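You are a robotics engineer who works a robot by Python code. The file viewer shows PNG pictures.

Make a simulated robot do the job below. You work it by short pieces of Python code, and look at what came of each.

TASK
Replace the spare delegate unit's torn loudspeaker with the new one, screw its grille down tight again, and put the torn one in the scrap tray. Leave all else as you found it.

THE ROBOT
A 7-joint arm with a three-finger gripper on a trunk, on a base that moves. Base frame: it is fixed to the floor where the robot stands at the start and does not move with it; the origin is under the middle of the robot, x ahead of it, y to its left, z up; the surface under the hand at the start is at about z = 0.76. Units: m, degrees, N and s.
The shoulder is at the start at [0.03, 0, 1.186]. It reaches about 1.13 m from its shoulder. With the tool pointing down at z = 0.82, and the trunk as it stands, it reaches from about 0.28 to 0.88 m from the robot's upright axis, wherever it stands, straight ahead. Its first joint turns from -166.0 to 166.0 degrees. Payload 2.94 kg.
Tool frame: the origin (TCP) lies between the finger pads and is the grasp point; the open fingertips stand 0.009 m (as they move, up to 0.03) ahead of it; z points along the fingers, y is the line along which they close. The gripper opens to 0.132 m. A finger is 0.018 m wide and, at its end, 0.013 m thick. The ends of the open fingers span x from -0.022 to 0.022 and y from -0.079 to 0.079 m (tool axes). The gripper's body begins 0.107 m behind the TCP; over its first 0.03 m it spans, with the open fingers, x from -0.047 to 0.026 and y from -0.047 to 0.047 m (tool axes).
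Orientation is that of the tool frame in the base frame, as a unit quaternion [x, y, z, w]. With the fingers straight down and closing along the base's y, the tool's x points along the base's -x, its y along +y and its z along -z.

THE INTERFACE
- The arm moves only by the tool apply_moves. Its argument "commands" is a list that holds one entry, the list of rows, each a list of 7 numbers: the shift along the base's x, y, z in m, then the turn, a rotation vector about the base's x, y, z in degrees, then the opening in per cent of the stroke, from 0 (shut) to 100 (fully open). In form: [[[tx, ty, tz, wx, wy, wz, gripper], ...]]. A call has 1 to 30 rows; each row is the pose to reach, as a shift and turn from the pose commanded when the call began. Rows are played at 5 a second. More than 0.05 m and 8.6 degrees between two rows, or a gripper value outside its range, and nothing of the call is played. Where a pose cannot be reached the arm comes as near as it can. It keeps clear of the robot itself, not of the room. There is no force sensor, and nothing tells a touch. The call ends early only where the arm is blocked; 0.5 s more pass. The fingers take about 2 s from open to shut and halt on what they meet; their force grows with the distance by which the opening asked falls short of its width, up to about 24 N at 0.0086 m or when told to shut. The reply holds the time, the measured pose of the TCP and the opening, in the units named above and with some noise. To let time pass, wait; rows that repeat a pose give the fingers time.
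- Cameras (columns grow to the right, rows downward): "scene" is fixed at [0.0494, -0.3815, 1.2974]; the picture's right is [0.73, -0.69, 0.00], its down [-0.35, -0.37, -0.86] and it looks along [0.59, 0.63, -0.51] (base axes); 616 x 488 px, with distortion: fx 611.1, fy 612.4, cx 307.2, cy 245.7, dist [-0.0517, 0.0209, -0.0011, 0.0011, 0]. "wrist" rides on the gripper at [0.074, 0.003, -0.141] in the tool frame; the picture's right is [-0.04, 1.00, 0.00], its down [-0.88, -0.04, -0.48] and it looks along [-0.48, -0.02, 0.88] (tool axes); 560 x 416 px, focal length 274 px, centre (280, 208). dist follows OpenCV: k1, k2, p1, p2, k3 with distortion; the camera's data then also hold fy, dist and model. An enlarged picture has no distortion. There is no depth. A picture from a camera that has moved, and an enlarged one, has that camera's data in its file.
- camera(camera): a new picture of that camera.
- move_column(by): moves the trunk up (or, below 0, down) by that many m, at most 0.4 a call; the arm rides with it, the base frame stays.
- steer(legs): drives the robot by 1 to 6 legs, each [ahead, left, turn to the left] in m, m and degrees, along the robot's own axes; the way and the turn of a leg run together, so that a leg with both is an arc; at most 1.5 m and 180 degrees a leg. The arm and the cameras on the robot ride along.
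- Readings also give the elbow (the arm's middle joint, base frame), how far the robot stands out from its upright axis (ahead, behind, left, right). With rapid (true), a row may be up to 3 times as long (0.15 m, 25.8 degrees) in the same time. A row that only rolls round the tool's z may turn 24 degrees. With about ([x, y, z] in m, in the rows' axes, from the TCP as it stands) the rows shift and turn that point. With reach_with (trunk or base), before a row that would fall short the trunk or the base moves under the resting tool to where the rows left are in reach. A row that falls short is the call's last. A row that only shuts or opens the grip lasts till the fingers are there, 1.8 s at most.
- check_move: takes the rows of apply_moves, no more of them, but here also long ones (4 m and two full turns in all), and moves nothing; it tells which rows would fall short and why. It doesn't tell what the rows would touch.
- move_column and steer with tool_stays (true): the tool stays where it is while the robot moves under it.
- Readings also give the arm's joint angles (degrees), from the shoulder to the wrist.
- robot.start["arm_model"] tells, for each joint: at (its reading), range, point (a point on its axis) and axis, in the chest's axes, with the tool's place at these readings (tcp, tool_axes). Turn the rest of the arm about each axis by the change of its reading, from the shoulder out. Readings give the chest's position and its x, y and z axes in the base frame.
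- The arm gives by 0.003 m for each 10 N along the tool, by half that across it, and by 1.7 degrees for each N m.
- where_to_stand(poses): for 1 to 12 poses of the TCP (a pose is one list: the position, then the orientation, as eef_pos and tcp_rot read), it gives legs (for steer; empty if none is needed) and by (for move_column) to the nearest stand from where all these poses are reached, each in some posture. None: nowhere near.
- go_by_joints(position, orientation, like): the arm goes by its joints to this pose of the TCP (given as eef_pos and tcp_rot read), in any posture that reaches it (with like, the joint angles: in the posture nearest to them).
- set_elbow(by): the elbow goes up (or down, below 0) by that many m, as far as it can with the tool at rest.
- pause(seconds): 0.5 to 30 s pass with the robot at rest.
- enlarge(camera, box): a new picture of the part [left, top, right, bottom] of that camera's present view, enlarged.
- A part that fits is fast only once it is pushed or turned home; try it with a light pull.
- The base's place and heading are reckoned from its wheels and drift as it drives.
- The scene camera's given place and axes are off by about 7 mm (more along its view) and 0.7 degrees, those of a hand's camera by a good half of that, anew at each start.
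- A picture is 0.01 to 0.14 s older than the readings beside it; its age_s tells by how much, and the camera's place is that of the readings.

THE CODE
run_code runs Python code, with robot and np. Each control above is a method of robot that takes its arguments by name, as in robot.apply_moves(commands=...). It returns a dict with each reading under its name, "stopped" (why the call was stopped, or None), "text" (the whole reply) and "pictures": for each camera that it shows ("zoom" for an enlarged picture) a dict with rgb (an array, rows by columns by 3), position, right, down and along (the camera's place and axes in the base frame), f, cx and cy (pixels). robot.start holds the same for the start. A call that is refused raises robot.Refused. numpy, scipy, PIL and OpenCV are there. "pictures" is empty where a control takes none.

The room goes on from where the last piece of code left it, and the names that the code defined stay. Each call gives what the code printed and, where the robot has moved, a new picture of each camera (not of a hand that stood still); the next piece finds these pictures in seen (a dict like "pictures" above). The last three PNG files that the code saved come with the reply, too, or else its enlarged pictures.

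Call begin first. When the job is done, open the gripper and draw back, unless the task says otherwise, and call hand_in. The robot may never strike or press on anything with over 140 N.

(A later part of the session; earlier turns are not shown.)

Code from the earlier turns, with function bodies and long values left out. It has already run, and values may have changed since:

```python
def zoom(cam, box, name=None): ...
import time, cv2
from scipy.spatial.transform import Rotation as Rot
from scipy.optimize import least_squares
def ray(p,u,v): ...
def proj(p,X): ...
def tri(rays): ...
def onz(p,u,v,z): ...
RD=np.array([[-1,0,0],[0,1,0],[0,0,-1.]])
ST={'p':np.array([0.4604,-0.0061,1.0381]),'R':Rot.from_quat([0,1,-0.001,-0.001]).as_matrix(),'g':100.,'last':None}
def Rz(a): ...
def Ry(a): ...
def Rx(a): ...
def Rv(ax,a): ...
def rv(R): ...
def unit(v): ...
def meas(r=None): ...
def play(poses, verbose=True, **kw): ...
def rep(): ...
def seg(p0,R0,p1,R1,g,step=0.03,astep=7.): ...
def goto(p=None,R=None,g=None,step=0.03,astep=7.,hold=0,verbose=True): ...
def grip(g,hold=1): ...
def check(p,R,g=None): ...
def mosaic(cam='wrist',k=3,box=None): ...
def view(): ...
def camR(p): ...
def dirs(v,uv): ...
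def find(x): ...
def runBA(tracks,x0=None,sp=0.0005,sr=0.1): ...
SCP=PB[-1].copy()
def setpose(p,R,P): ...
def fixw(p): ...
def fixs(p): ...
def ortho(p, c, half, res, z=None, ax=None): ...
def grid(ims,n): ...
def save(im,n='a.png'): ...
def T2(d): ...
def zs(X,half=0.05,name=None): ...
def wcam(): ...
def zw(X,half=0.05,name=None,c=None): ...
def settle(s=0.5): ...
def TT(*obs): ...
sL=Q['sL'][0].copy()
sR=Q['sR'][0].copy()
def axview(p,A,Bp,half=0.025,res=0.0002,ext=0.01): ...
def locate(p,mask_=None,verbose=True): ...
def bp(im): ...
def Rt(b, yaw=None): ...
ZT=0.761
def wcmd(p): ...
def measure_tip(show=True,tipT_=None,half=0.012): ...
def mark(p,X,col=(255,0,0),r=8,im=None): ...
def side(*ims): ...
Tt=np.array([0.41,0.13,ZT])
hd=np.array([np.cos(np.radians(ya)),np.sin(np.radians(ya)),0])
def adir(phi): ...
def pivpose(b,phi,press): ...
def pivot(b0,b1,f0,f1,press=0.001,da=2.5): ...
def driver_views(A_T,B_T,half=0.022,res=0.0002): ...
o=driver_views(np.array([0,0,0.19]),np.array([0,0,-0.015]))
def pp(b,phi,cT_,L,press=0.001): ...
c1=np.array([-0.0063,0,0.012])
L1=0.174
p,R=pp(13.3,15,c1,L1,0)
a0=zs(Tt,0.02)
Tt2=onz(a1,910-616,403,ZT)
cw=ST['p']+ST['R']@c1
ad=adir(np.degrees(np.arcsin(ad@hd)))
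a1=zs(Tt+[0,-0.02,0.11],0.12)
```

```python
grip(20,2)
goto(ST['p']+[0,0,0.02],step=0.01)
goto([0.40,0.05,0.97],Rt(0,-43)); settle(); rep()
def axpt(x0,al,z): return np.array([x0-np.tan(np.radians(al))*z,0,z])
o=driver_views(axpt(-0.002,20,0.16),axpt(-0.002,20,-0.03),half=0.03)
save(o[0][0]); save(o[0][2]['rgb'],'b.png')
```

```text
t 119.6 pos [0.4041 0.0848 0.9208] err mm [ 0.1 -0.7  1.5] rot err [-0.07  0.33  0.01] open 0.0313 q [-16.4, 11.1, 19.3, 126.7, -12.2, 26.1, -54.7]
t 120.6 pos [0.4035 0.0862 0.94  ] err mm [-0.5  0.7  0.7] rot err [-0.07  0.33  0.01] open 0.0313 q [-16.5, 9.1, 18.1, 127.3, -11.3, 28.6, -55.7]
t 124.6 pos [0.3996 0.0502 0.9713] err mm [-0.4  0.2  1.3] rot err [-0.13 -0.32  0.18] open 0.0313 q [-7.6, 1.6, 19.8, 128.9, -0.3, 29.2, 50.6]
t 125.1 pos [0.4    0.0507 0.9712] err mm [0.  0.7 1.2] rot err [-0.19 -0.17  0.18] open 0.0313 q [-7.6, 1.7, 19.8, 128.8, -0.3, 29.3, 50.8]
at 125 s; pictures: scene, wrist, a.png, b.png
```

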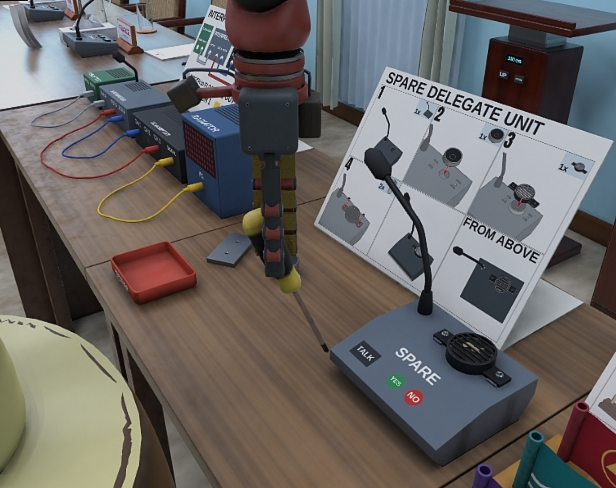

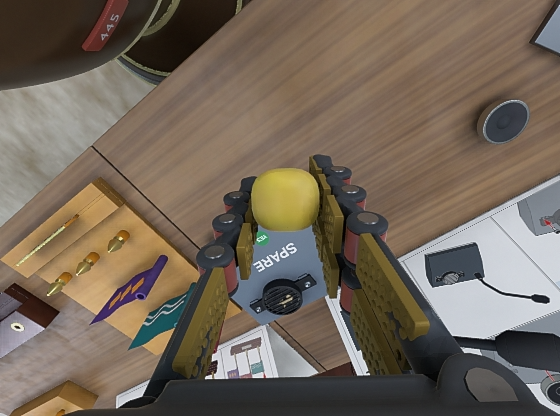

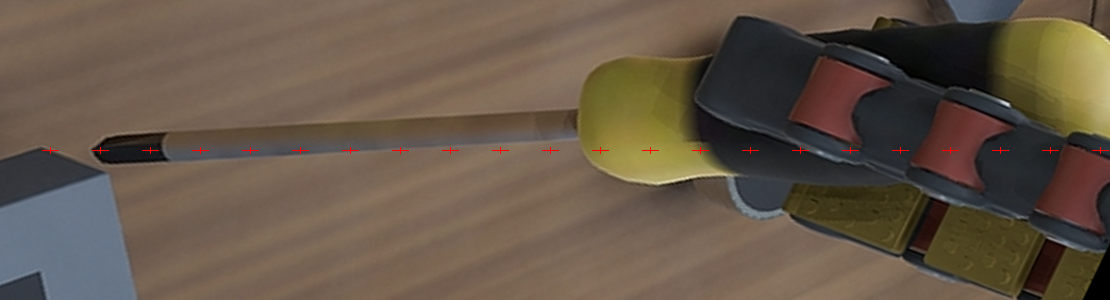

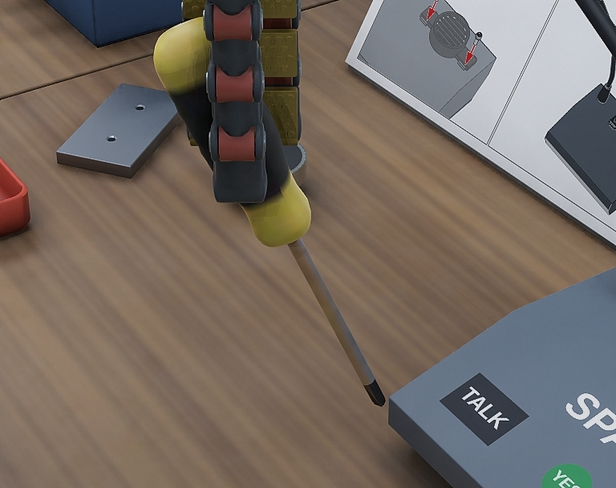

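```python
def toT(p,X,ycut=0.0):
    """point seen by camera p at world X, moved along its ray to tool plane y=ycut; tool coords"""
    o_=ST['R'].T@(p['position']-ST['p']); x_=ST['R'].T@(X-ST['p']); d=x_-o_; return o_+d*(ycut-o_[1])/d[1]
tp=toT(o[0][2],o[0][1](90,151)); nk=toT(o[0][2],o[0][1](578,124)); ax=unit(tp-nk); al=np.degrees(np.arctan2(-ax[0],ax[2])); print(tp,nk,al, 'x at z=0,.01,.02',[ (tp+ax*(z-tp[2])/ax[2])[0].round(4) for z in (0,.01,.02)])
def repivot(tp,ax,al_new,zc=0.008,phi=None):
    al=np.degrees(np.arctan2(-ax[0],ax[2])); c=tp+ax*(zc-tp[2])/ax[2]; L=np.linalg.norm(tp-c)
    if phi is None: phi=-18 if al_new<al else 18
    p,R=pp(phi-al,phi,c,L,0)
    goto(p+[0,0,0.025],R,verbose=False); goto(p+[0,0,0.004],step=0.008,verbose=False); goto(p-[0,0,0.0005],step=0.003)
    n=int(max(2,np.ceil(abs(al-al_new)/2)))
    play([pp(phi-a_,phi,c,L,0.001)+(ST['g'],) for a_ in np.linspace(al,al_new,n+1)]); settle()
    goto(ST['p']+[0,0,0.02],step=0.01,verbose=False)
repivot(tp,ax,0.5)
goto([0.40,0.05,0.97],Rt(0,-43)); settle(); rep()
o=driver_views(np.array([0,0,0.17]),np.array([0,0,-0.035]))
save(o[0][0]); save(side(o[0][2]['rgb'],o[1][2]['rgb']),'b.png')
```

```text
[-0.0576  0.      0.1523] [-0.0193  0.      0.0633] 23.29770858732092 x at z=0,.01,.02 [np.float64(0.0079), np.float64(0.0036), np.float64(-0.0007)]
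t 131.2 pos [0.4175 0.1859 0.9147] err mm [-0.2 -0.8  1.7] rot err [-0.22 -0.01 -0.14] open 0.0313 q [-41.3, 31.8, 17.6, 103.1, -28.7, 64.0, -19.4]
t 134.3 pos [0.4171 0.1844 0.9183] err mm [-0.4 -0.4  2.7] rot err [ 0.03  0.6  -0.16] open 0.0313 q [-33.7, 19.8, 19.2, 113.3, -20.1, 42.3, -31.7]
t 140.0 pos [0.3998 0.0502 0.9706] err mm [-0.2  0.2  0.6] rot err [-0.32  0.13  0.18] open 0.0313 q [-7.7, 0.5, 23.0, 127.0, -0.6, 29.5, 51.0]
t 140.5 pos [0.3981 0.0482 0.9709] err mm [-1.9 -1.8  0.9] rot err [-0.08 -0.21  0.08] open 0.0313 q [-7.4, 0.2, 23.0, 127.2, 0.0, 29.1, 50.3]
at 141 s; pictures: scene, wrist, a.png, b.png
```

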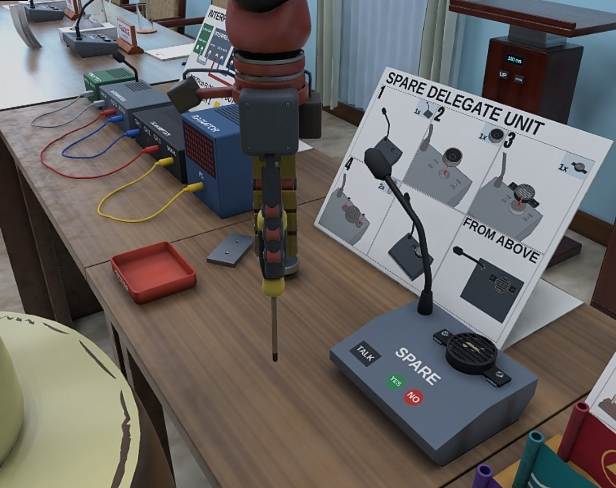

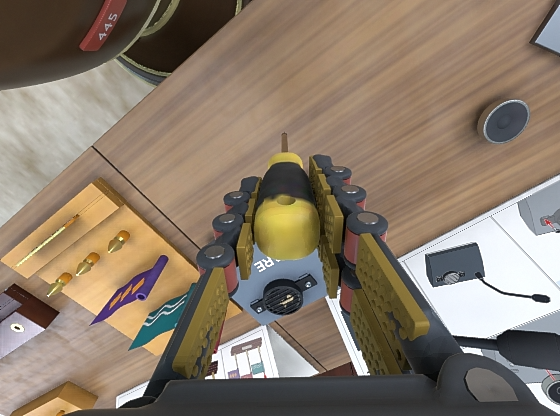

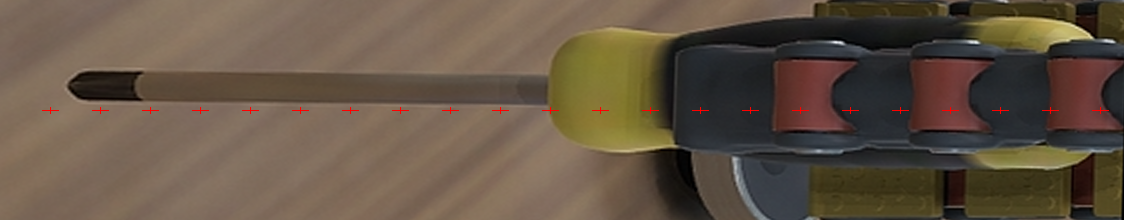

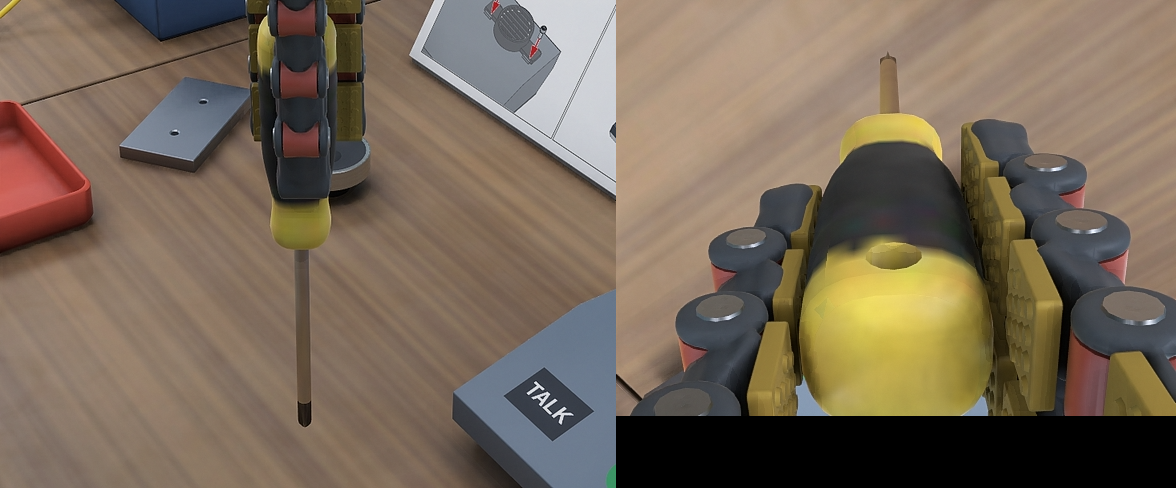

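```python
tp=toT(o[0][2],o[0][1](68,85)); nk=toT(o[0][2],o[0][1](548,89)); ax=unit(tp-nk); print(tp,nk)
zc=0.005; c=tp+ax*(zc-tp[2])/ax[2]; L=np.linalg.norm(tp-c); al=np.degrees(np.arctan2(-ax[0],ax[2])); phi=-15
p,R=pp(phi-al,phi,c,L,0)
goto(p+[0,0,0.025],R,verbose=False); goto(p+[0,0,0.004],step=0.008,verbose=False); goto(p-[0,0,0.0005],step=0.003)
grip(22.5,2)
play([pp(phi-a_,phi,c,L,0.001)+(ST['g'],) for a_ in np.linspace(al,-15,8)]); settle()
goto(ST['p']+adir(phi)*0.009,step=0.0015); settle()
grip(20,2); goto(ST['p']+[0,0,0.02],step=0.01)
goto([0.40,0.05,0.97],Rt(0,-43)); settle(); rep()
o=driver_views(axpt(0.002,-15,0.16),axpt(0.002,-15,-0.03),half=0.03)
save(o[0][0])
```

```text
[0.005  0.     0.1665] [0.0042 0.     0.0705]
t 146.5 pos [0.416  0.176  0.9229] err mm [-0.3 -0.2  2.4] rot err [0.13 0.23 0.03] open 0.0313 q [-31.4, 15.5, 23.0, 114.1, -18.1, 38.0, -35.7]
t 147.3 pos [0.4157 0.1764 0.9212] err mm [-0.6  0.2  0.7] rot err [-0.02  0.43  0.17] open 0.0313 q [-31.4, 15.7, 22.9, 113.9, -18.0, 38.3, -35.8]
t 149.4 pos [0.4164 0.1747 0.9223] err mm [ 0.3 -0.4  1.3] rot err [-0.15  0.17  0.2 ] open 0.0313 q [-24.3, 10.7, 23.9, 119.8, -0.1, 25.6, -58.1]
t 151.8 pos [0.4168 0.173  0.9151] err mm [1.  0.3 2.8] rot err [0.17 0.15 0.04] open 0.0309 q [-24.0, 11.4, 24.4, 119.5, 0.3, 24.6, -58.5]
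t 153.2 pos [0.4166 0.1727 0.9148] err mm [ 0.8 -0.   2.5] rot err [0.01 0.16 0.04] open 0.0309 q [-24.1, 11.4, 24.4, 119.5, 0.2, 24.6, -58.5]
t 154.3 pos [0.4151 0.1741 0.9318] err mm [-0.7  1.4 -0.5] rot err [0.01 0.16 0.04] open 0.0309 q [-24.0, 9.6, 23.3, 120.0, 0.1, 27.0, -58.4]
t 158.5 pos [0.3998 0.0498 0.9706] err mm [-0.2 -0.2  0.6] rot err [-0.21  0.08  0.18] open 0.0309 q [-7.7, 0.6, 23.5, 126.7, -0.4, 29.0, 50.9]
t 159.0 pos [0.3996 0.0497 0.9706] err mm [-0.4 -0.3  0.6] rot err [-0.15 -0.06  0.18] open 0.0309 q [-7.7, 0.5, 23.5, 126.8, -0.3, 29.0, 50.8]
at 159 s; pictures: scene, wrist, a.png
```

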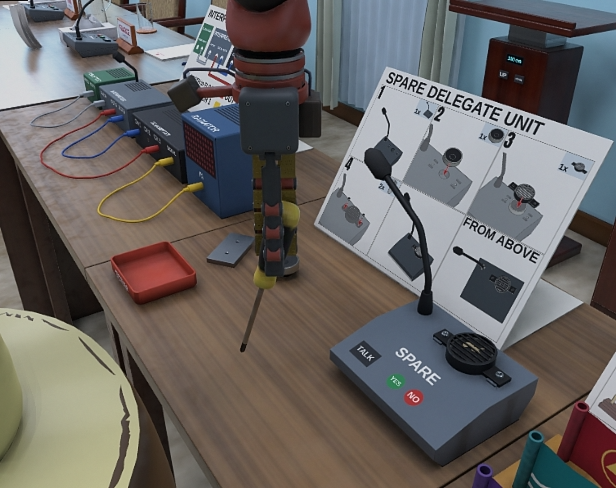

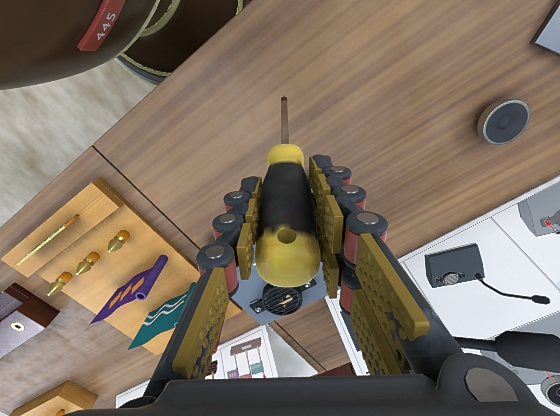

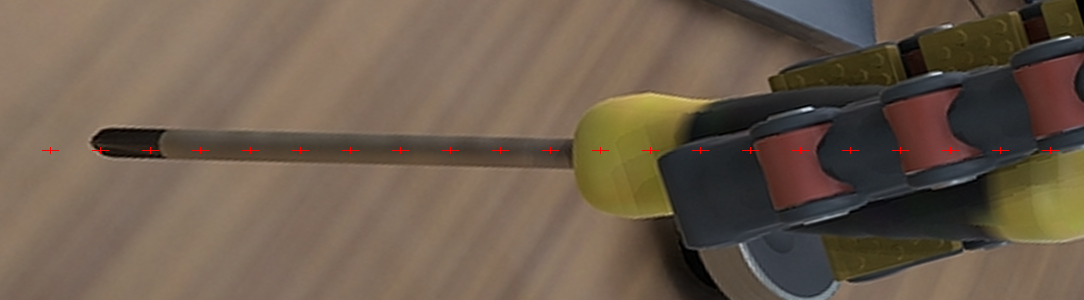

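```python
tp=toT(o[0][2],o[0][1](90,142)); nk=toT(o[0][2],o[0][1](572,154)); ax=unit(tp-nk); print(tp,nk,np.degrees(np.arctan2(-ax[0],ax[2])),[ (tp+ax*(z-tp[2])/ax[2])[0].round(4) for z in (-0.01,0,.01,.02)])
repivot(tp,ax,0.8,zc=0.003)
grip(0,2)
ims=[];OO=[]
for yw in (47,-43,-133):
    goto([0.40,0.05,0.97],Rt(0,yw)); settle()
    o=driver_views(np.array([0,0,0.165]),np.array([0,0,0.04]),half=0.01,res=0.0001); ims.append(o[0][0]); OO.append((o,ST['p'].copy(),ST['R'].copy()))
save(np.vstack(ims)); save(o[1][2]['rgb'],'b.png')
```

```text
[0.0443 0.     0.1518] [0.0171 0.     0.0595] -16.435603192431095 [np.float64(-0.0034), np.float64(-0.0004), np.float64(0.0025), np.float64(0.0055)]
t 165.6 pos [0.4029 0.0815 0.9119] err mm [-0.5  0.3  1.2] rot err [ 0.1  -0.04 -0.08] open 0.0309 q [11.3, -24.9, 79.0, 95.4, 51.7, 46.1, -135.6]
t 167.9 pos [0.4045 0.0815 0.9142] err mm [ 1.  -0.5  3.7] rot err [0.66 0.03 0.21] open 0.0309 q [0.1, -22.3, 69.4, 100.9, 32.8, 34.2, -110.3]
t 170.2 pos [0.403  0.0821 0.931 ] err mm [-0.5  0.1  0.5] rot err [0.09 0.16 0.14] open 0.0309 q [-0.3, -23.6, 67.1, 102.5, 30.7, 35.5, -107.5]
t 172.0 pos [0.4004 0.0497 0.9703] err mm [ 0.4 -0.3  0.3] rot err [-0.15  0.06 -0.12] open 0.0309 q [-7.6, -19.6, 53.7, 108.2, 0.0, 37.7, -39.4]
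t 175.5 pos [0.4006 0.0499 0.9703] err mm [ 0.6 -0.1  0.3] rot err [ 0.06 -0.15 -0.18] open 0.0309 q [-7.5, -18.9, 52.6, 109.0, 0.2, 36.9, 50.5]
t 179.0 pos [0.4006 0.0499 0.9701] err mm [ 0.6 -0.1  0.1] rot err [-0.21 -0.09  0.03] open 0.0309 q [-7.7, -18.2, 51.6, 109.6, -0.3, 36.6, 140.8]
at 179 s; pictures: scene, wrist, a.png, b.png
```

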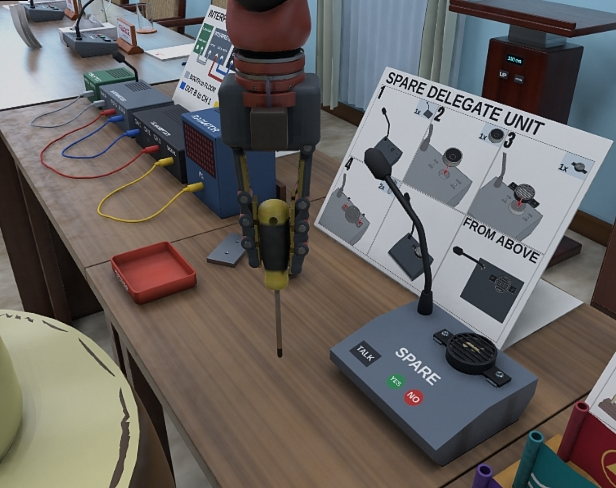

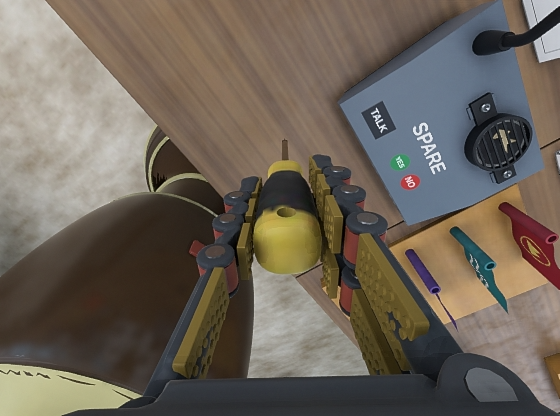

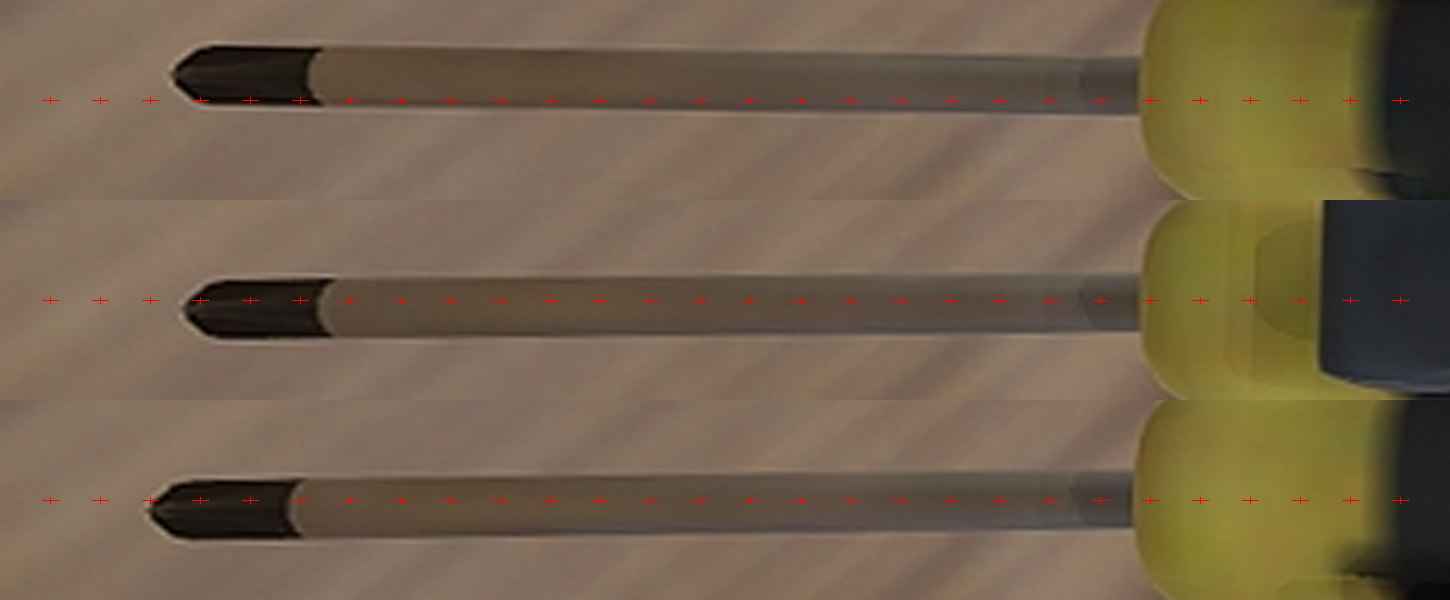

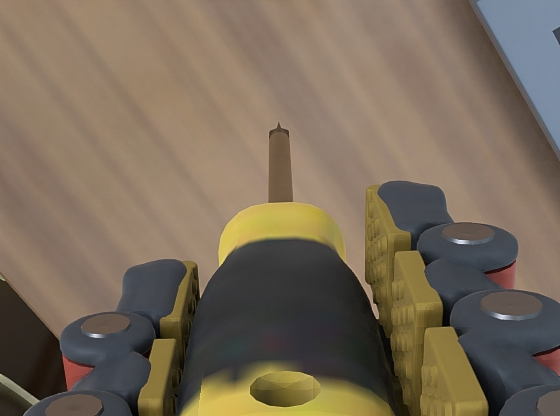

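```python
obs=[];obs2=[]
for (o_,p_,R_),(u,v),v2 in zip(OO,((172,75),(184,310-200),(148,511-400)),(85,102,98)):
    cam=o_[0][2]; X=o_[0][1](u,v); X2=o_[0][1](1120,v2); obs.append((cam['position'],X,X2,p_,R_))
def fitdrv(obs):
    def res(z):
        t=z[:3]*1e-3; n=np.r_[z[3:5]*1e-3,t[2]-0.095]; b=np.array([0.73,-0.69,0])*z[5]*1e-3; r=[]
        for C,X,X2,p_,R_ in obs:
            d=unit(X-C); r+=list(np.cross(p_+R_@t+b-C,d)*1e3)
            nn=unit(np.cross(d,X2-C)); r.append((p_+R_@n+b-C)@nn*1e3)
        return np.array(r)
    s_=least_squares(res,[0,0,150,0,0,0]); return s_.x,np.abs(s_.fun).max()
z_,e_=fitdrv(obs); print(z_,e_)
DT={'tip':z_[:3]*1e-3,'ax':unit([z_[0]-z_[3],z_[1]-z_[4],95])}
def dpose(X,yaw):
    """tool pose that puts the driver's tip at X with its shaft vertical"""
    a=DT['ax']; w=np.cross(a,[0,0,1.]); Rc=Rot.from_rotvec(w).as_matrix()
    R=Rz(yaw)@RD@Rc; return np.array(X)-R@DT['tip'],R
goto([0.42,0.0,1.02],Rt(0,-100.15))
goto(*dpose(sL+[0,0,0.04],-100.15))
goto(*dpose(sL+[0,0,0.006],-100.15),step=0.012); settle(); rep()
def up(im,c,h,k):
    u,v=int(c[0]),int(c[1]); im=np.pad(im,((h,h),(h,h),(0,0))); return cv2.resize(im[v:v+2*h,u:u+2*h],None,fx=k,fy=k,interpolation=cv2.INTER_CUBIC)
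def crop(p,X,h=70,k=4):
    """sub-picture around X, upsampled, with its own camera data"""
    c=proj(p,X)[0]; u,v=int(c[0]),int(c[1]); q=dict(p); q.pop('dist',None)
    q['rgb']=up(p['rgb'],c,h,k); q['f']=p['f']*k; q['cx']=(p['cx']-(u-h))*k; q['cy']=(p['cy']-(v-h))*k; return q
def look(X,h=70,k=4):
    w0=wcmd(robot.camera(camera='wrist')['pictures']['wrist'])
    return crop(wcmd(zw(X,0.005,c=w0)),X,h,k), crop(zs(X,0.005),X,h,k)
def tipw(): return ST['p']+ST['R']@DT['tip']
w,s=look(sL)
save(side(mark(w,[sL,tipw()]),mark(s,[sL,tipw()])))
```

```text
[ -1.4659   2.0012 158.7918  -0.9005   0.7097  -0.73  ] 0.3197160840272273
t 180.8 pos [ 0.4192 -0.0006  1.0207] err mm [-0.8 -0.6  0.7] rot err [-0.15  0.18  0.01] open 0.0309 q [0.1, -19.1, 46.9, 107.6, 0.0, 44.6, 100.1]
t 183.0 pos [ 0.5685 -0.0683  1.0244] err mm [ 1.8 -0.9  0. ] rot err [-0.5  -0.13 -0.15] open 0.0309 q [7.3, 2.0, 41.7, 85.3, 0.0, 51.4, 93.0]
t 184.6 pos [ 0.5673 -0.0672  0.9916] err mm [0.6 0.2 1.2] rot err [-0.5  -0.13 -0.15] open 0.0309 q [7.3, 3.6, 43.4, 85.6, 0.0, 47.6, 93.0]
t 185.1 pos [ 0.5673 -0.0672  0.9916] err mm [0.6 0.2 1.2] rot err [-0.5  -0.13 -0.15] open 0.0309 q [7.3, 3.6, 43.4, 85.6, 0.0, 47.6, 93.0]
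at 185 s; pictures: scene, wrist, a.png
```

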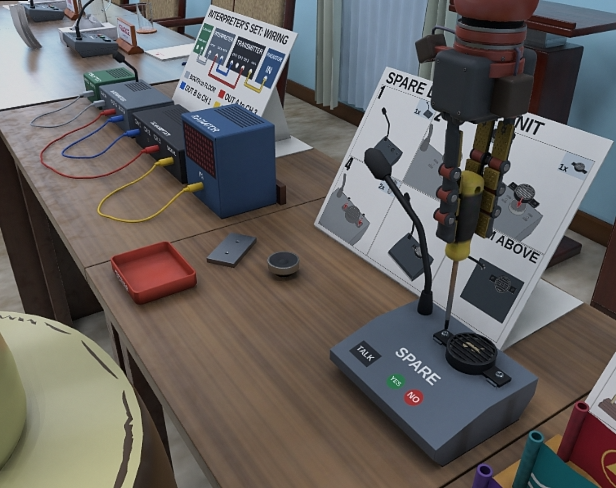

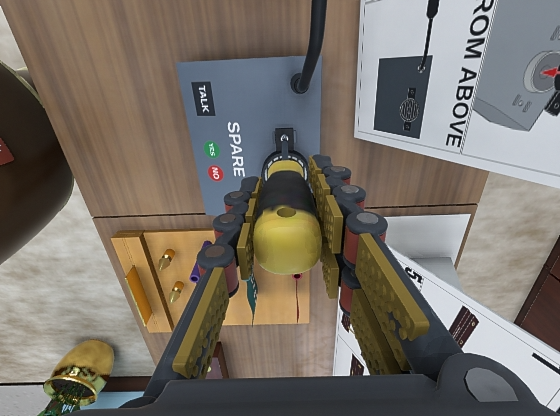

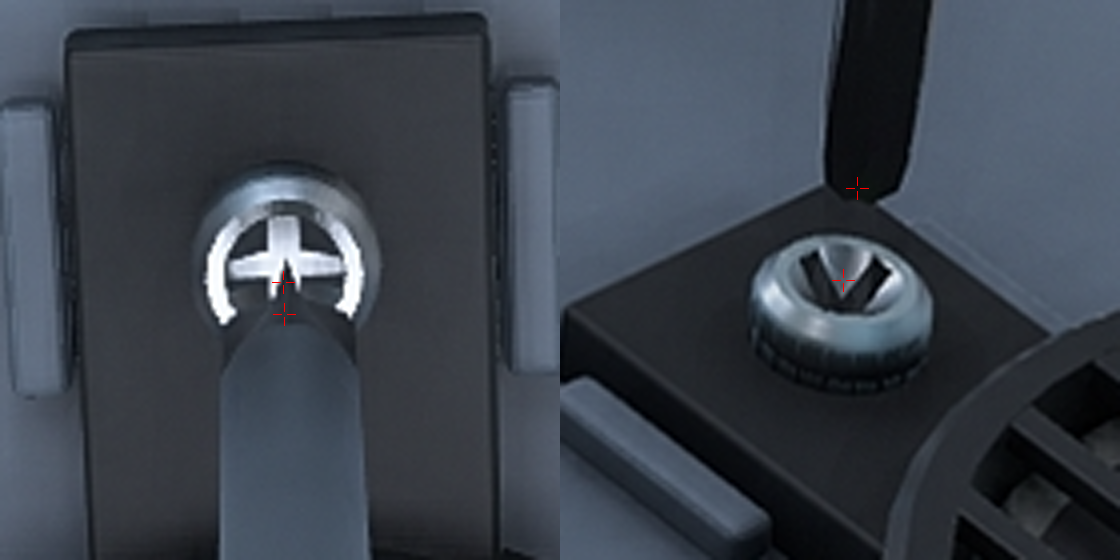

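```python
ims=[]
for d in (0.001,-0.0015,-0.0035,-0.0055):
    goto(*dpose(sL+[0,0,d],-100.15),step=0.002); settle()
    w,s=look(sL,h=100,k=2); ims.append(np.vstack([mark(w,[sL,tipw()]),mark(s,[sL,tipw(),tipw()+[0,0,0.015]])]))
save(np.hstack(ims))
```

```text
t 186.1 pos [ 0.5656 -0.0653  0.9866] err mm [-1.1  2.1  1.2] rot err [-0.5  -0.13 -0.15] open 0.0309 q [7.2, 3.9, 43.7, 85.6, 0.0, 47.1, 93.1]
t 187.3 pos [ 0.5672 -0.0675  0.9827] err mm [ 0.5 -0.1 -0.2] rot err [-0.52 -0.3  -0.15] open 0.0309 q [7.2, 4.1, 43.8, 85.6, -0.1, 46.9, 93.2]
t 188.9 pos [ 0.5677 -0.067   0.984 ] err mm [1.  0.4 3.1] rot err [-0.27 -0.24 -0.08] open 0.0309 q [7.4, 4.3, 43.8, 85.5, 0.3, 46.8, 92.7]
t 190.0 pos [ 0.5678 -0.0674  0.984 ] err mm [ 1.1 -0.   5.1] rot err [-0.09 -0.09 -0.24] open 0.0309 q [7.5, 4.4, 43.8, 85.4, 0.5, 46.9, 92.5]
at 191 s; pictures: scene, wrist, a.png
```

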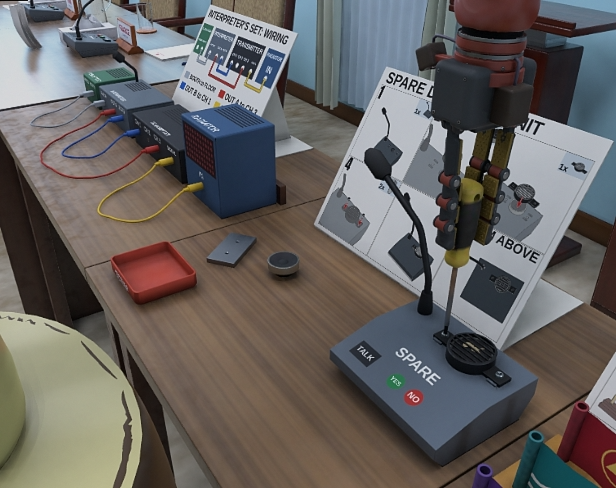

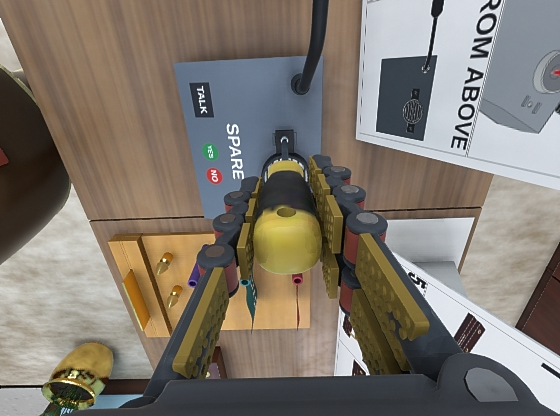

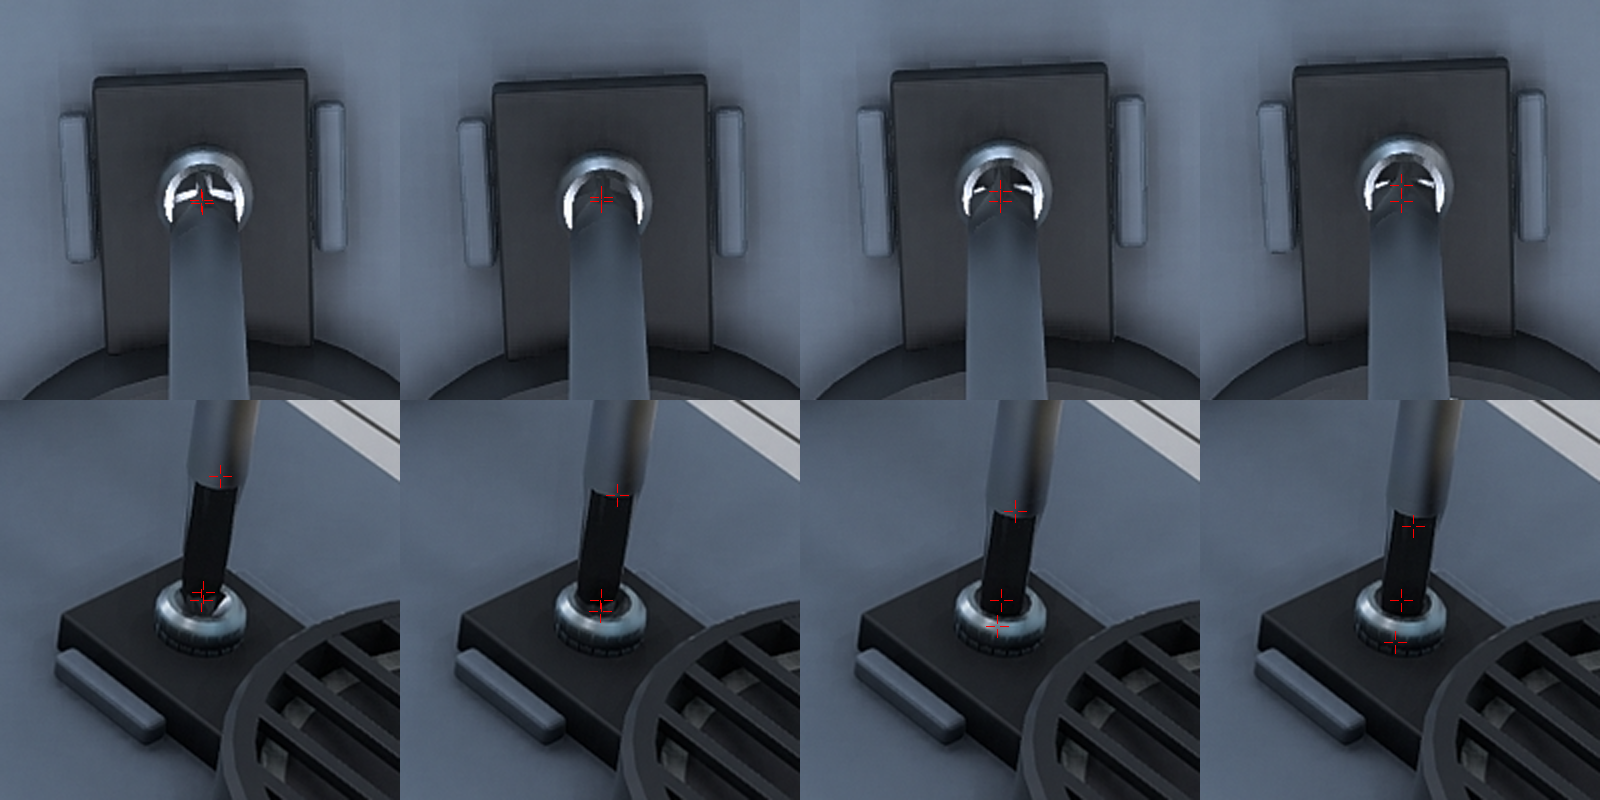

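```python
def turn(X,y0,y1,dz0,dz1,da=7.5,verbose=True):
    n=int(np.ceil(abs(y1-y0)/da))
    return play([dpose(X+[0,0,dz0+(dz1-dz0)*k/n],y0+(y1-y0)*k/n)+(ST['g'],) for k in range(1,n+1)],verbose)
turn(sL,-100.15,-65.15,-0.0055,-0.0055,da=4); settle(); rep()
w,s=look(sL,h=100,k=2); ims=[np.vstack([mark(w,[sL,tipw()]),mark(s,[sL,tipw(),tipw()+[0,0,0.015]])])]
for d in (0.001,0.008):
    goto(*dpose(sL+[0,0,d],-65.15),step=0.002); settle()
    w,s=look(sL,h=100,k=2); ims.append(np.vstack([mark(w,[sL,tipw()]),mark(s,[sL,tipw(),tipw()+[0,0,0.015]])]))
save(np.hstack(ims))
```

```text
t 192.7 pos [ 0.5658 -0.0667  0.9828] err mm [-0.5  0.6  3.9] rot err [ 0.01 -0.44 -0.35] open 0.0309 q [7.2, 4.4, 43.6, 85.7, -0.2, 46.6, 58.4]
t 193.2 pos [ 0.5658 -0.0667  0.9829] err mm [-0.5  0.6  4. ] rot err [ 0.01 -0.44 -0.35] open 0.0309 q [7.2, 4.4, 43.6, 85.7, -0.2, 46.7, 58.4]
t 194.5 pos [ 0.5669 -0.0674  0.9866] err mm [ 0.6 -0.1  1.2] rot err [-0.22 -0.15  0.16] open 0.0309 q [7.2, 4.0, 43.4, 85.9, -0.2, 47.1, 57.9]
t 196.0 pos [ 0.5668 -0.0678  0.9928] err mm [ 0.5 -0.5  0.4] rot err [-0.22 -0.15  0.16] open 0.0309 q [7.3, 3.8, 42.9, 85.8, -0.2, 47.9, 57.9]
at 197 s; pictures: scene, wrist, a.png
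```

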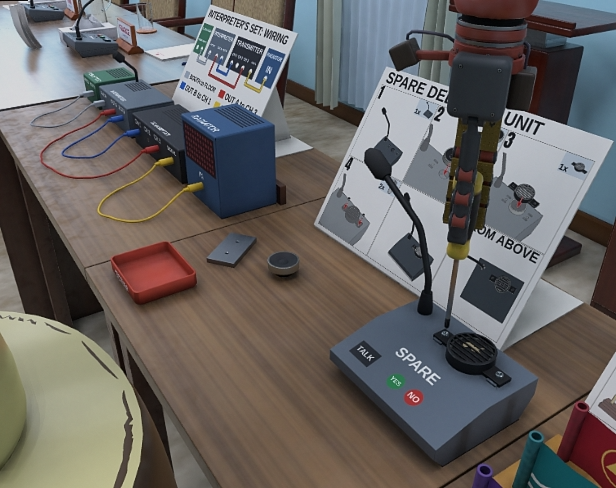

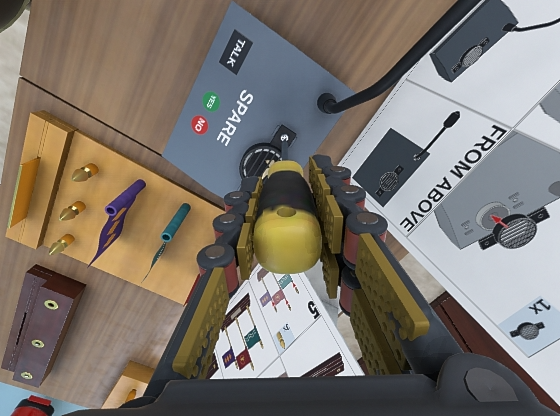

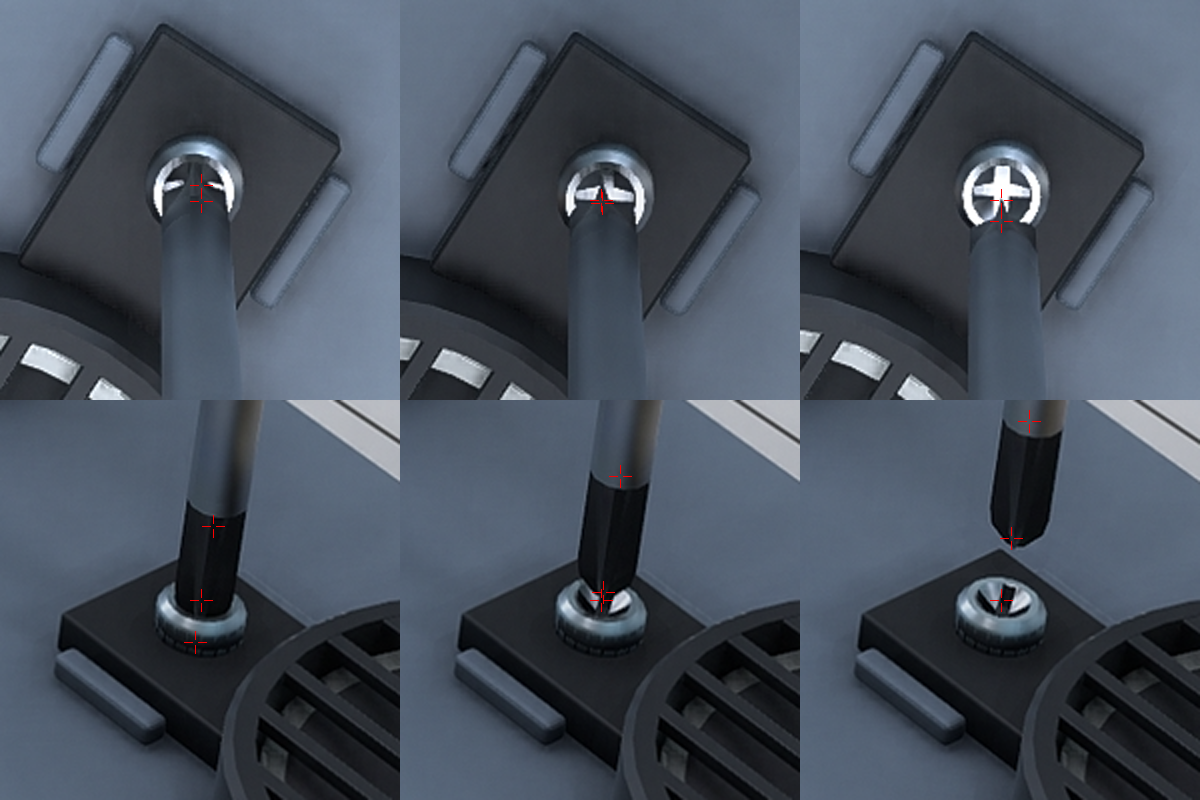

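```python
SC={'L':dict(X=sL.copy(),ang=35.,h=0.),'R':dict(X=sR.copy(),ang=0.,h=0.)}
def back(X,y0,y1,dz,verbose=False):
    # free roll above the screw: pure wrist roll rows, then re-centre
    n=int(np.ceil(abs(y1-y0)/20)); R0=ST['R'].copy(); p0=ST['p'].copy(); sgn=-1
    play([(p0,R0@Rz(-(y1-y0)*k/n),ST['g']) for k in range(1,n+1)],False)
    goto(*dpose(X+[0,0,dz],y1),verbose=verbose)
def shot(X,h=100,k=2):
    w,s=look(X,h=h,k=k); return np.vstack([mark(w,[X,tipw()]),mark(s,[X,tipw(),tipw()+[0,0,0.015]])]),w,s
print(check(*dpose(sL+[0,0,0.008],-155.15)))
back(sL,-65.15,-155.15,0.004,True); settle(); ims=[shot(sL)[0]]
goto(*dpose(sL+[0,0,-0.005],-155.15),step=0.002,hold=2); ims.append(shot(sL)[0])
save(np.hstack(ims))
```

```text
every row is in reach
t 198.7 pos [ 0.5664 -0.0675  0.99  ] err mm [-0.5  0.3  1.6] rot err [-0.12  0.38 -0.03] open 0.0309 q [7.6, 3.8, 42.5, 86.3, 0.9, 47.6, 146.9]
t 200.6 pos [ 0.568  -0.0685  0.9826] err mm [ 1.1 -0.7  3.2] rot err [-0.32  0.22 -0.03] open 0.0309 q [7.6, 4.3, 42.8, 86.1, 0.6, 46.8, 147.1]
at 201 s; pictures: scene, wrist, a.png
```

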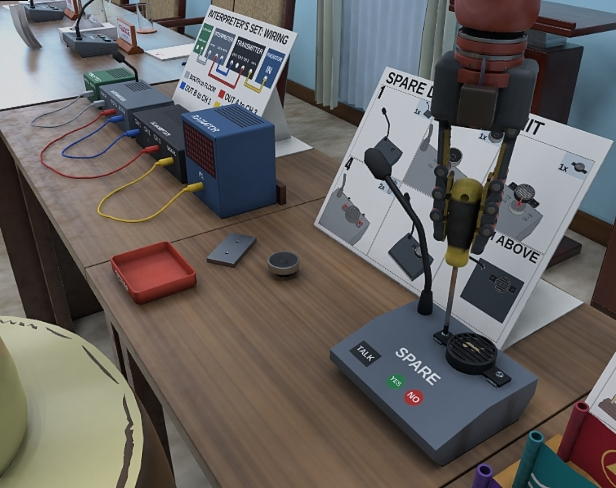

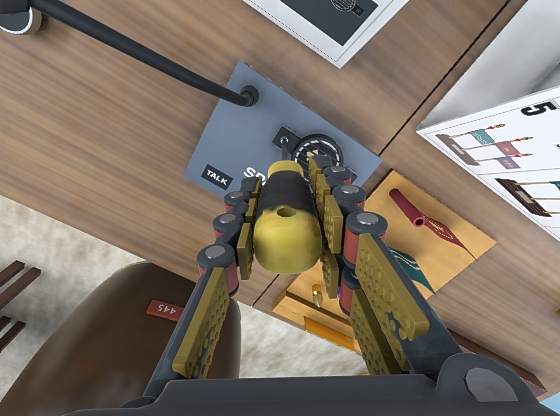

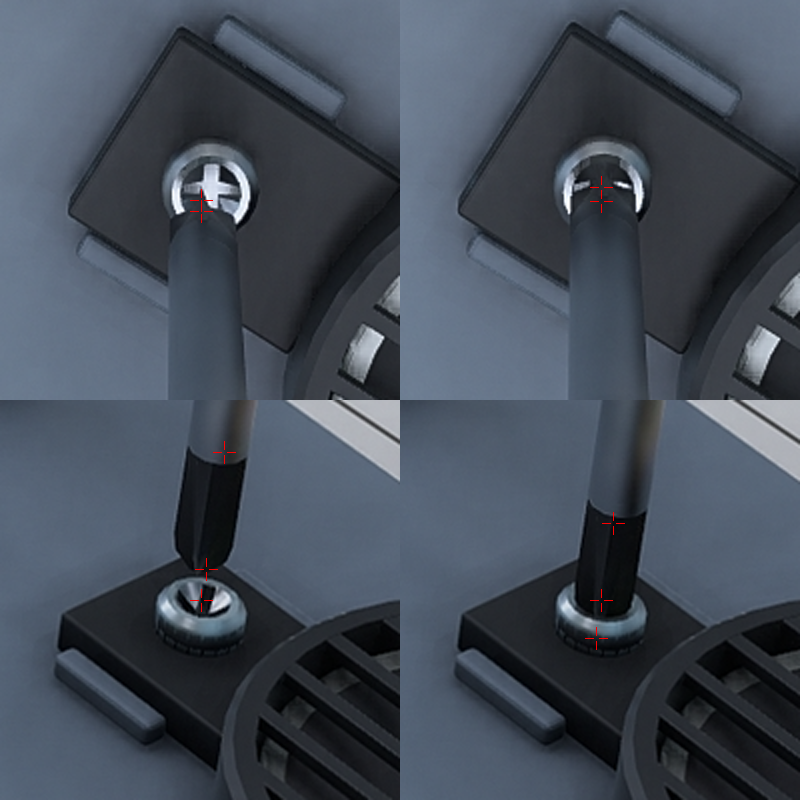

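```python
turn(sL,-155.15,-20.15,-0.005,-0.0046); ims=[shot(sL)[0]]
turn(sL,-20.15,114.85,-0.0046,-0.0042); ims.append(shot(sL)[0])
goto(*dpose(sL+[0,0,0.008],114.85),step=0.003); settle(); ims.append(shot(sL)[0]); SC['L']['ang']+=270
save(np.hstack(ims))
```

```text
t 204.8 pos [ 0.566  -0.0682  0.9826] err mm [ 0.  -0.7  2.8] rot err [ 0.3   0.28 -0.  ] open 0.0309 q [7.1, 5.1, 41.7, 86.6, -0.6, 47.2, 13.6]
t 208.7 pos [ 0.5646 -0.0683  0.9829] err mm [-1.9  0.1  2.7] rot err [-0.13  0.24 -0.1 ] open 0.0309 q [7.4, 4.8, 41.0, 88.3, 0.2, 45.3, -122.3]
t 210.0 pos [ 0.5677 -0.0685  0.9928] err mm [ 1.2 -0.1  0.4] rot err [-0.1   0.09  0.06] open 0.0309 q [7.5, 4.0, 40.4, 88.5, 0.2, 46.1, -122.4]
at 211 s; pictures: scene, wrist, a.png
```

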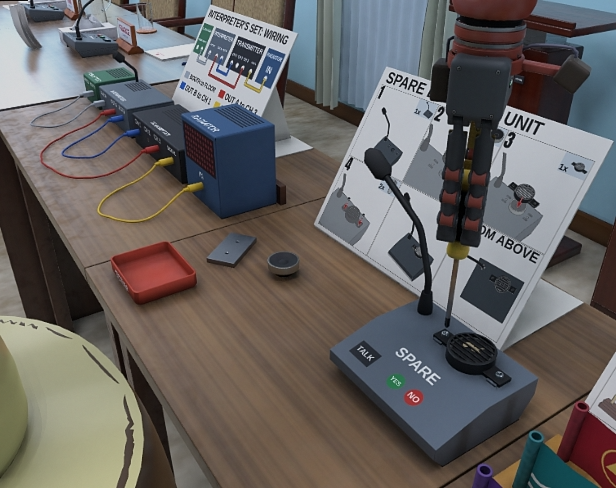

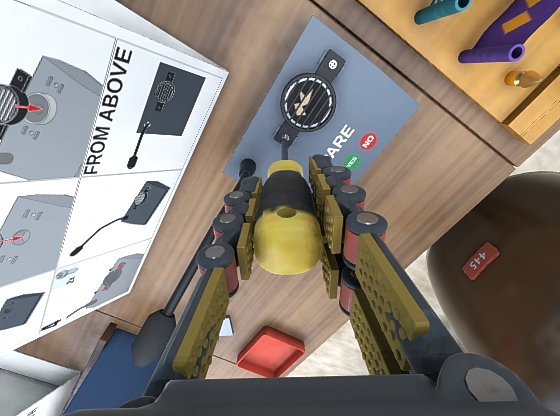

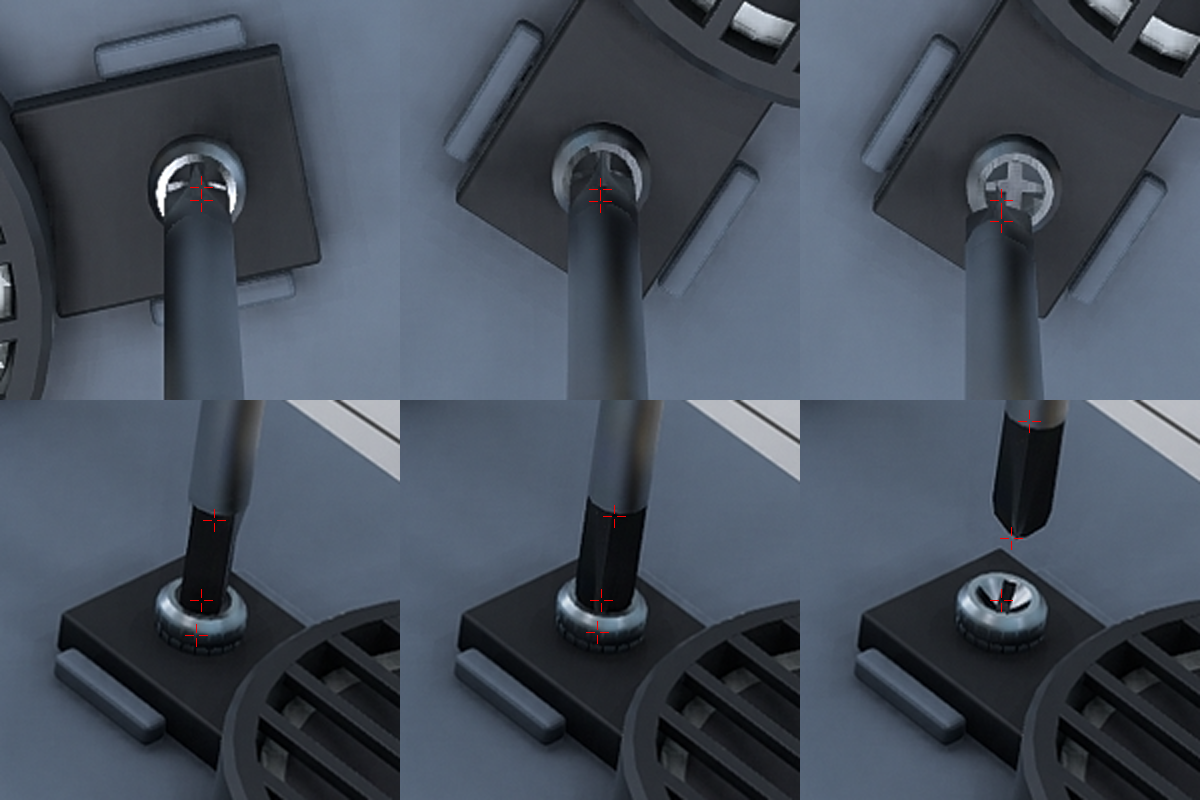

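```python
def sview(X,res=0.0001,hw=0.009,hh=0.018,zc=0.008):
    """scene zoom rectified on the vertical plane through X that faces the camera (0.1 mm/px; row 0 = X.z+zc+hh)"""
    p=zs(X+[0,0,zc],0.005); v=X-SCP; r=unit([v[1],-v[0],0])
    return ortho(p,X+[0,0,zc],(hw,hh),res,ax=(r,np.array([0,0,-1.])))
def gray(im): return cv2.cvtColor(im,cv2.COLOR_RGB2GRAY).astype(np.float32)
def tmatch(im,t):
    r=cv2.matchTemplate(gray(im),gray(t),cv2.TM_CCOEFF_NORMED); _,mx,_,loc=cv2.minMaxLoc(r); return loc,mx
i0=sview(sL); HT={'L':(i0[228:305,45:135].copy(),228,45,0.0006)}
def headh(k,im):
    t,r0,c0,h0=HT[k]; (c,r),mx=tmatch(im,t); return h0+(r0-r)*1e-4,(c-c0)*1e-4,mx
def shaftz(im):
    """height (from the screw's tight top) of the tip, from the shaft's grey/black border"""
    g=cv2.GaussianBlur(gray(im)[:,75:105].mean(1)[:,None],(1,0),0,sigmaY=1.5)[:,0]; d=g[4:]-g[:-4]; r=int(np.argmin(d[:200]))+2
    return 0.026-r*1e-4-0.0142
def unstroke(k,y0,y1,press=0.0048,lift=0.007):
    S=SC[k]; X=S['X']; h=S['h']
    back(X,S['yaw'],y0,h+0.005)
    goto(*dpose(X+[0,0,h+0.001],y0),step=0.003,verbose=False)
    goto(*dpose(X+[0,0,h-press],y0),step=0.002,hold=2,verbose=False); ia=sview(X); zs_=shaftz(ia)-h
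    if zs_>-0.0015: print('not seated',zs_); S['yaw']=y0; return False,[ia]
    dh=(y1-y0)/360*0.0007
    turn(X,y0,y1,h-press,h-press+dh,verbose=False); ib=sview(X); er=(meas()[0]-ST['p'])*1e3
    goto(*dpose(X+[0,0,h+dh+lift],y1),step=0.003,hold=1,verbose=False); ic=sview(X); S['yaw']=y1; S['ang']+=y1-y0
    hh,lat,mx=headh(k,ic); print(k,'ang',S['ang'],'seat %.1f'%(zs_*1e3),'end seat %.1f'%((shaftz(ib)-h-dh)*1e3),'err',er.round(1),'head %.2f lat %.2f q %.2f'%(hh*1e3,lat*1e3,mx),'tip free %.1f'%((shaftz(ic)-h-dh-lift)*1e3))
    ok=abs(hh-h-dh)<0.0003 and mx>0.7
    S['h']=hh if mx>0.7 else h+dh
    return ok,[ia,ib,ic]
SC['L'].update(h=0.0006,yaw=114.85)
ims=[i0]
for i in range(3):
    ok,im=unstroke('L',-155.15,114.85); ims+=im
    if not ok: break
save(np.hstack(ims))
```

```text
L ang 575.0 seat -3.4 end seat -3.3 err [ 0.1 -1.4  3.4] head 1.20 lat 0.00 q 0.98 tip free 0.2
not seated 0.000999999999999997
at 232 s; pictures: scene, wrist, a.png
```

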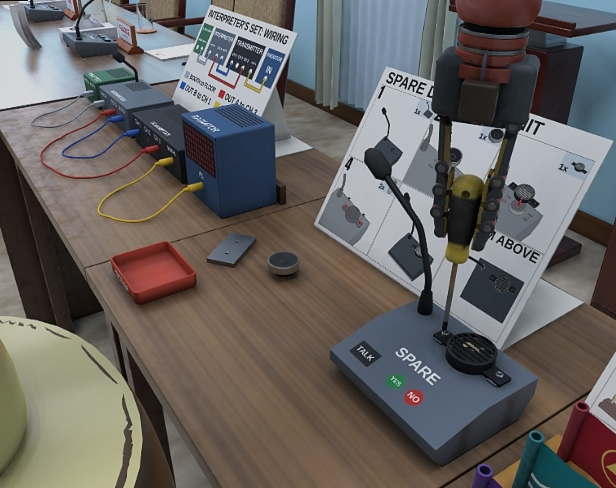

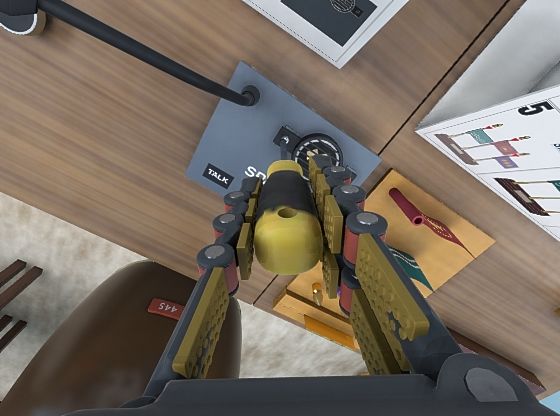

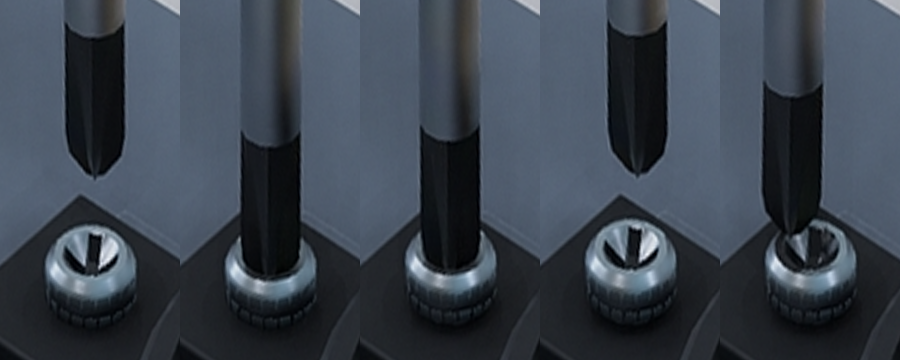

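```python
h=SC['L']['h']
goto(*dpose(sL+[0,0,h+0.006],-155.15),step=0.003); settle(); rep()
w,s=look(sL+[0,0,h]); save(side(mark(w,[sL+[0,0,h],tipw()]),mark(s,[sL+[0,0,h],tipw()])))
o=driver_views(np.array([0,0,0.165]),np.array([0,0,0.04]),half=0.01,res=0.0001); save(o[0][0],'b.png')
```

```text
t 232.6 pos [ 0.5681 -0.0672  0.9929] err mm [1.2 0.6 1.3] rot err [-0.15  0.02 -0.03] open 0.0309 q [7.7, 7.0, 35.8, 91.0, 1.1, 46.2, 146.7]
t 233.1 pos [ 0.5683 -0.0673  0.9928] err mm [1.4 0.5 1.2] rot err [-0.15  0.02 -0.03] open 0.0309 q [7.7, 7.1, 35.8, 90.9, 1.1, 46.2, 146.7]
at 233 s; pictures: scene, wrist, a.png, b.png
```

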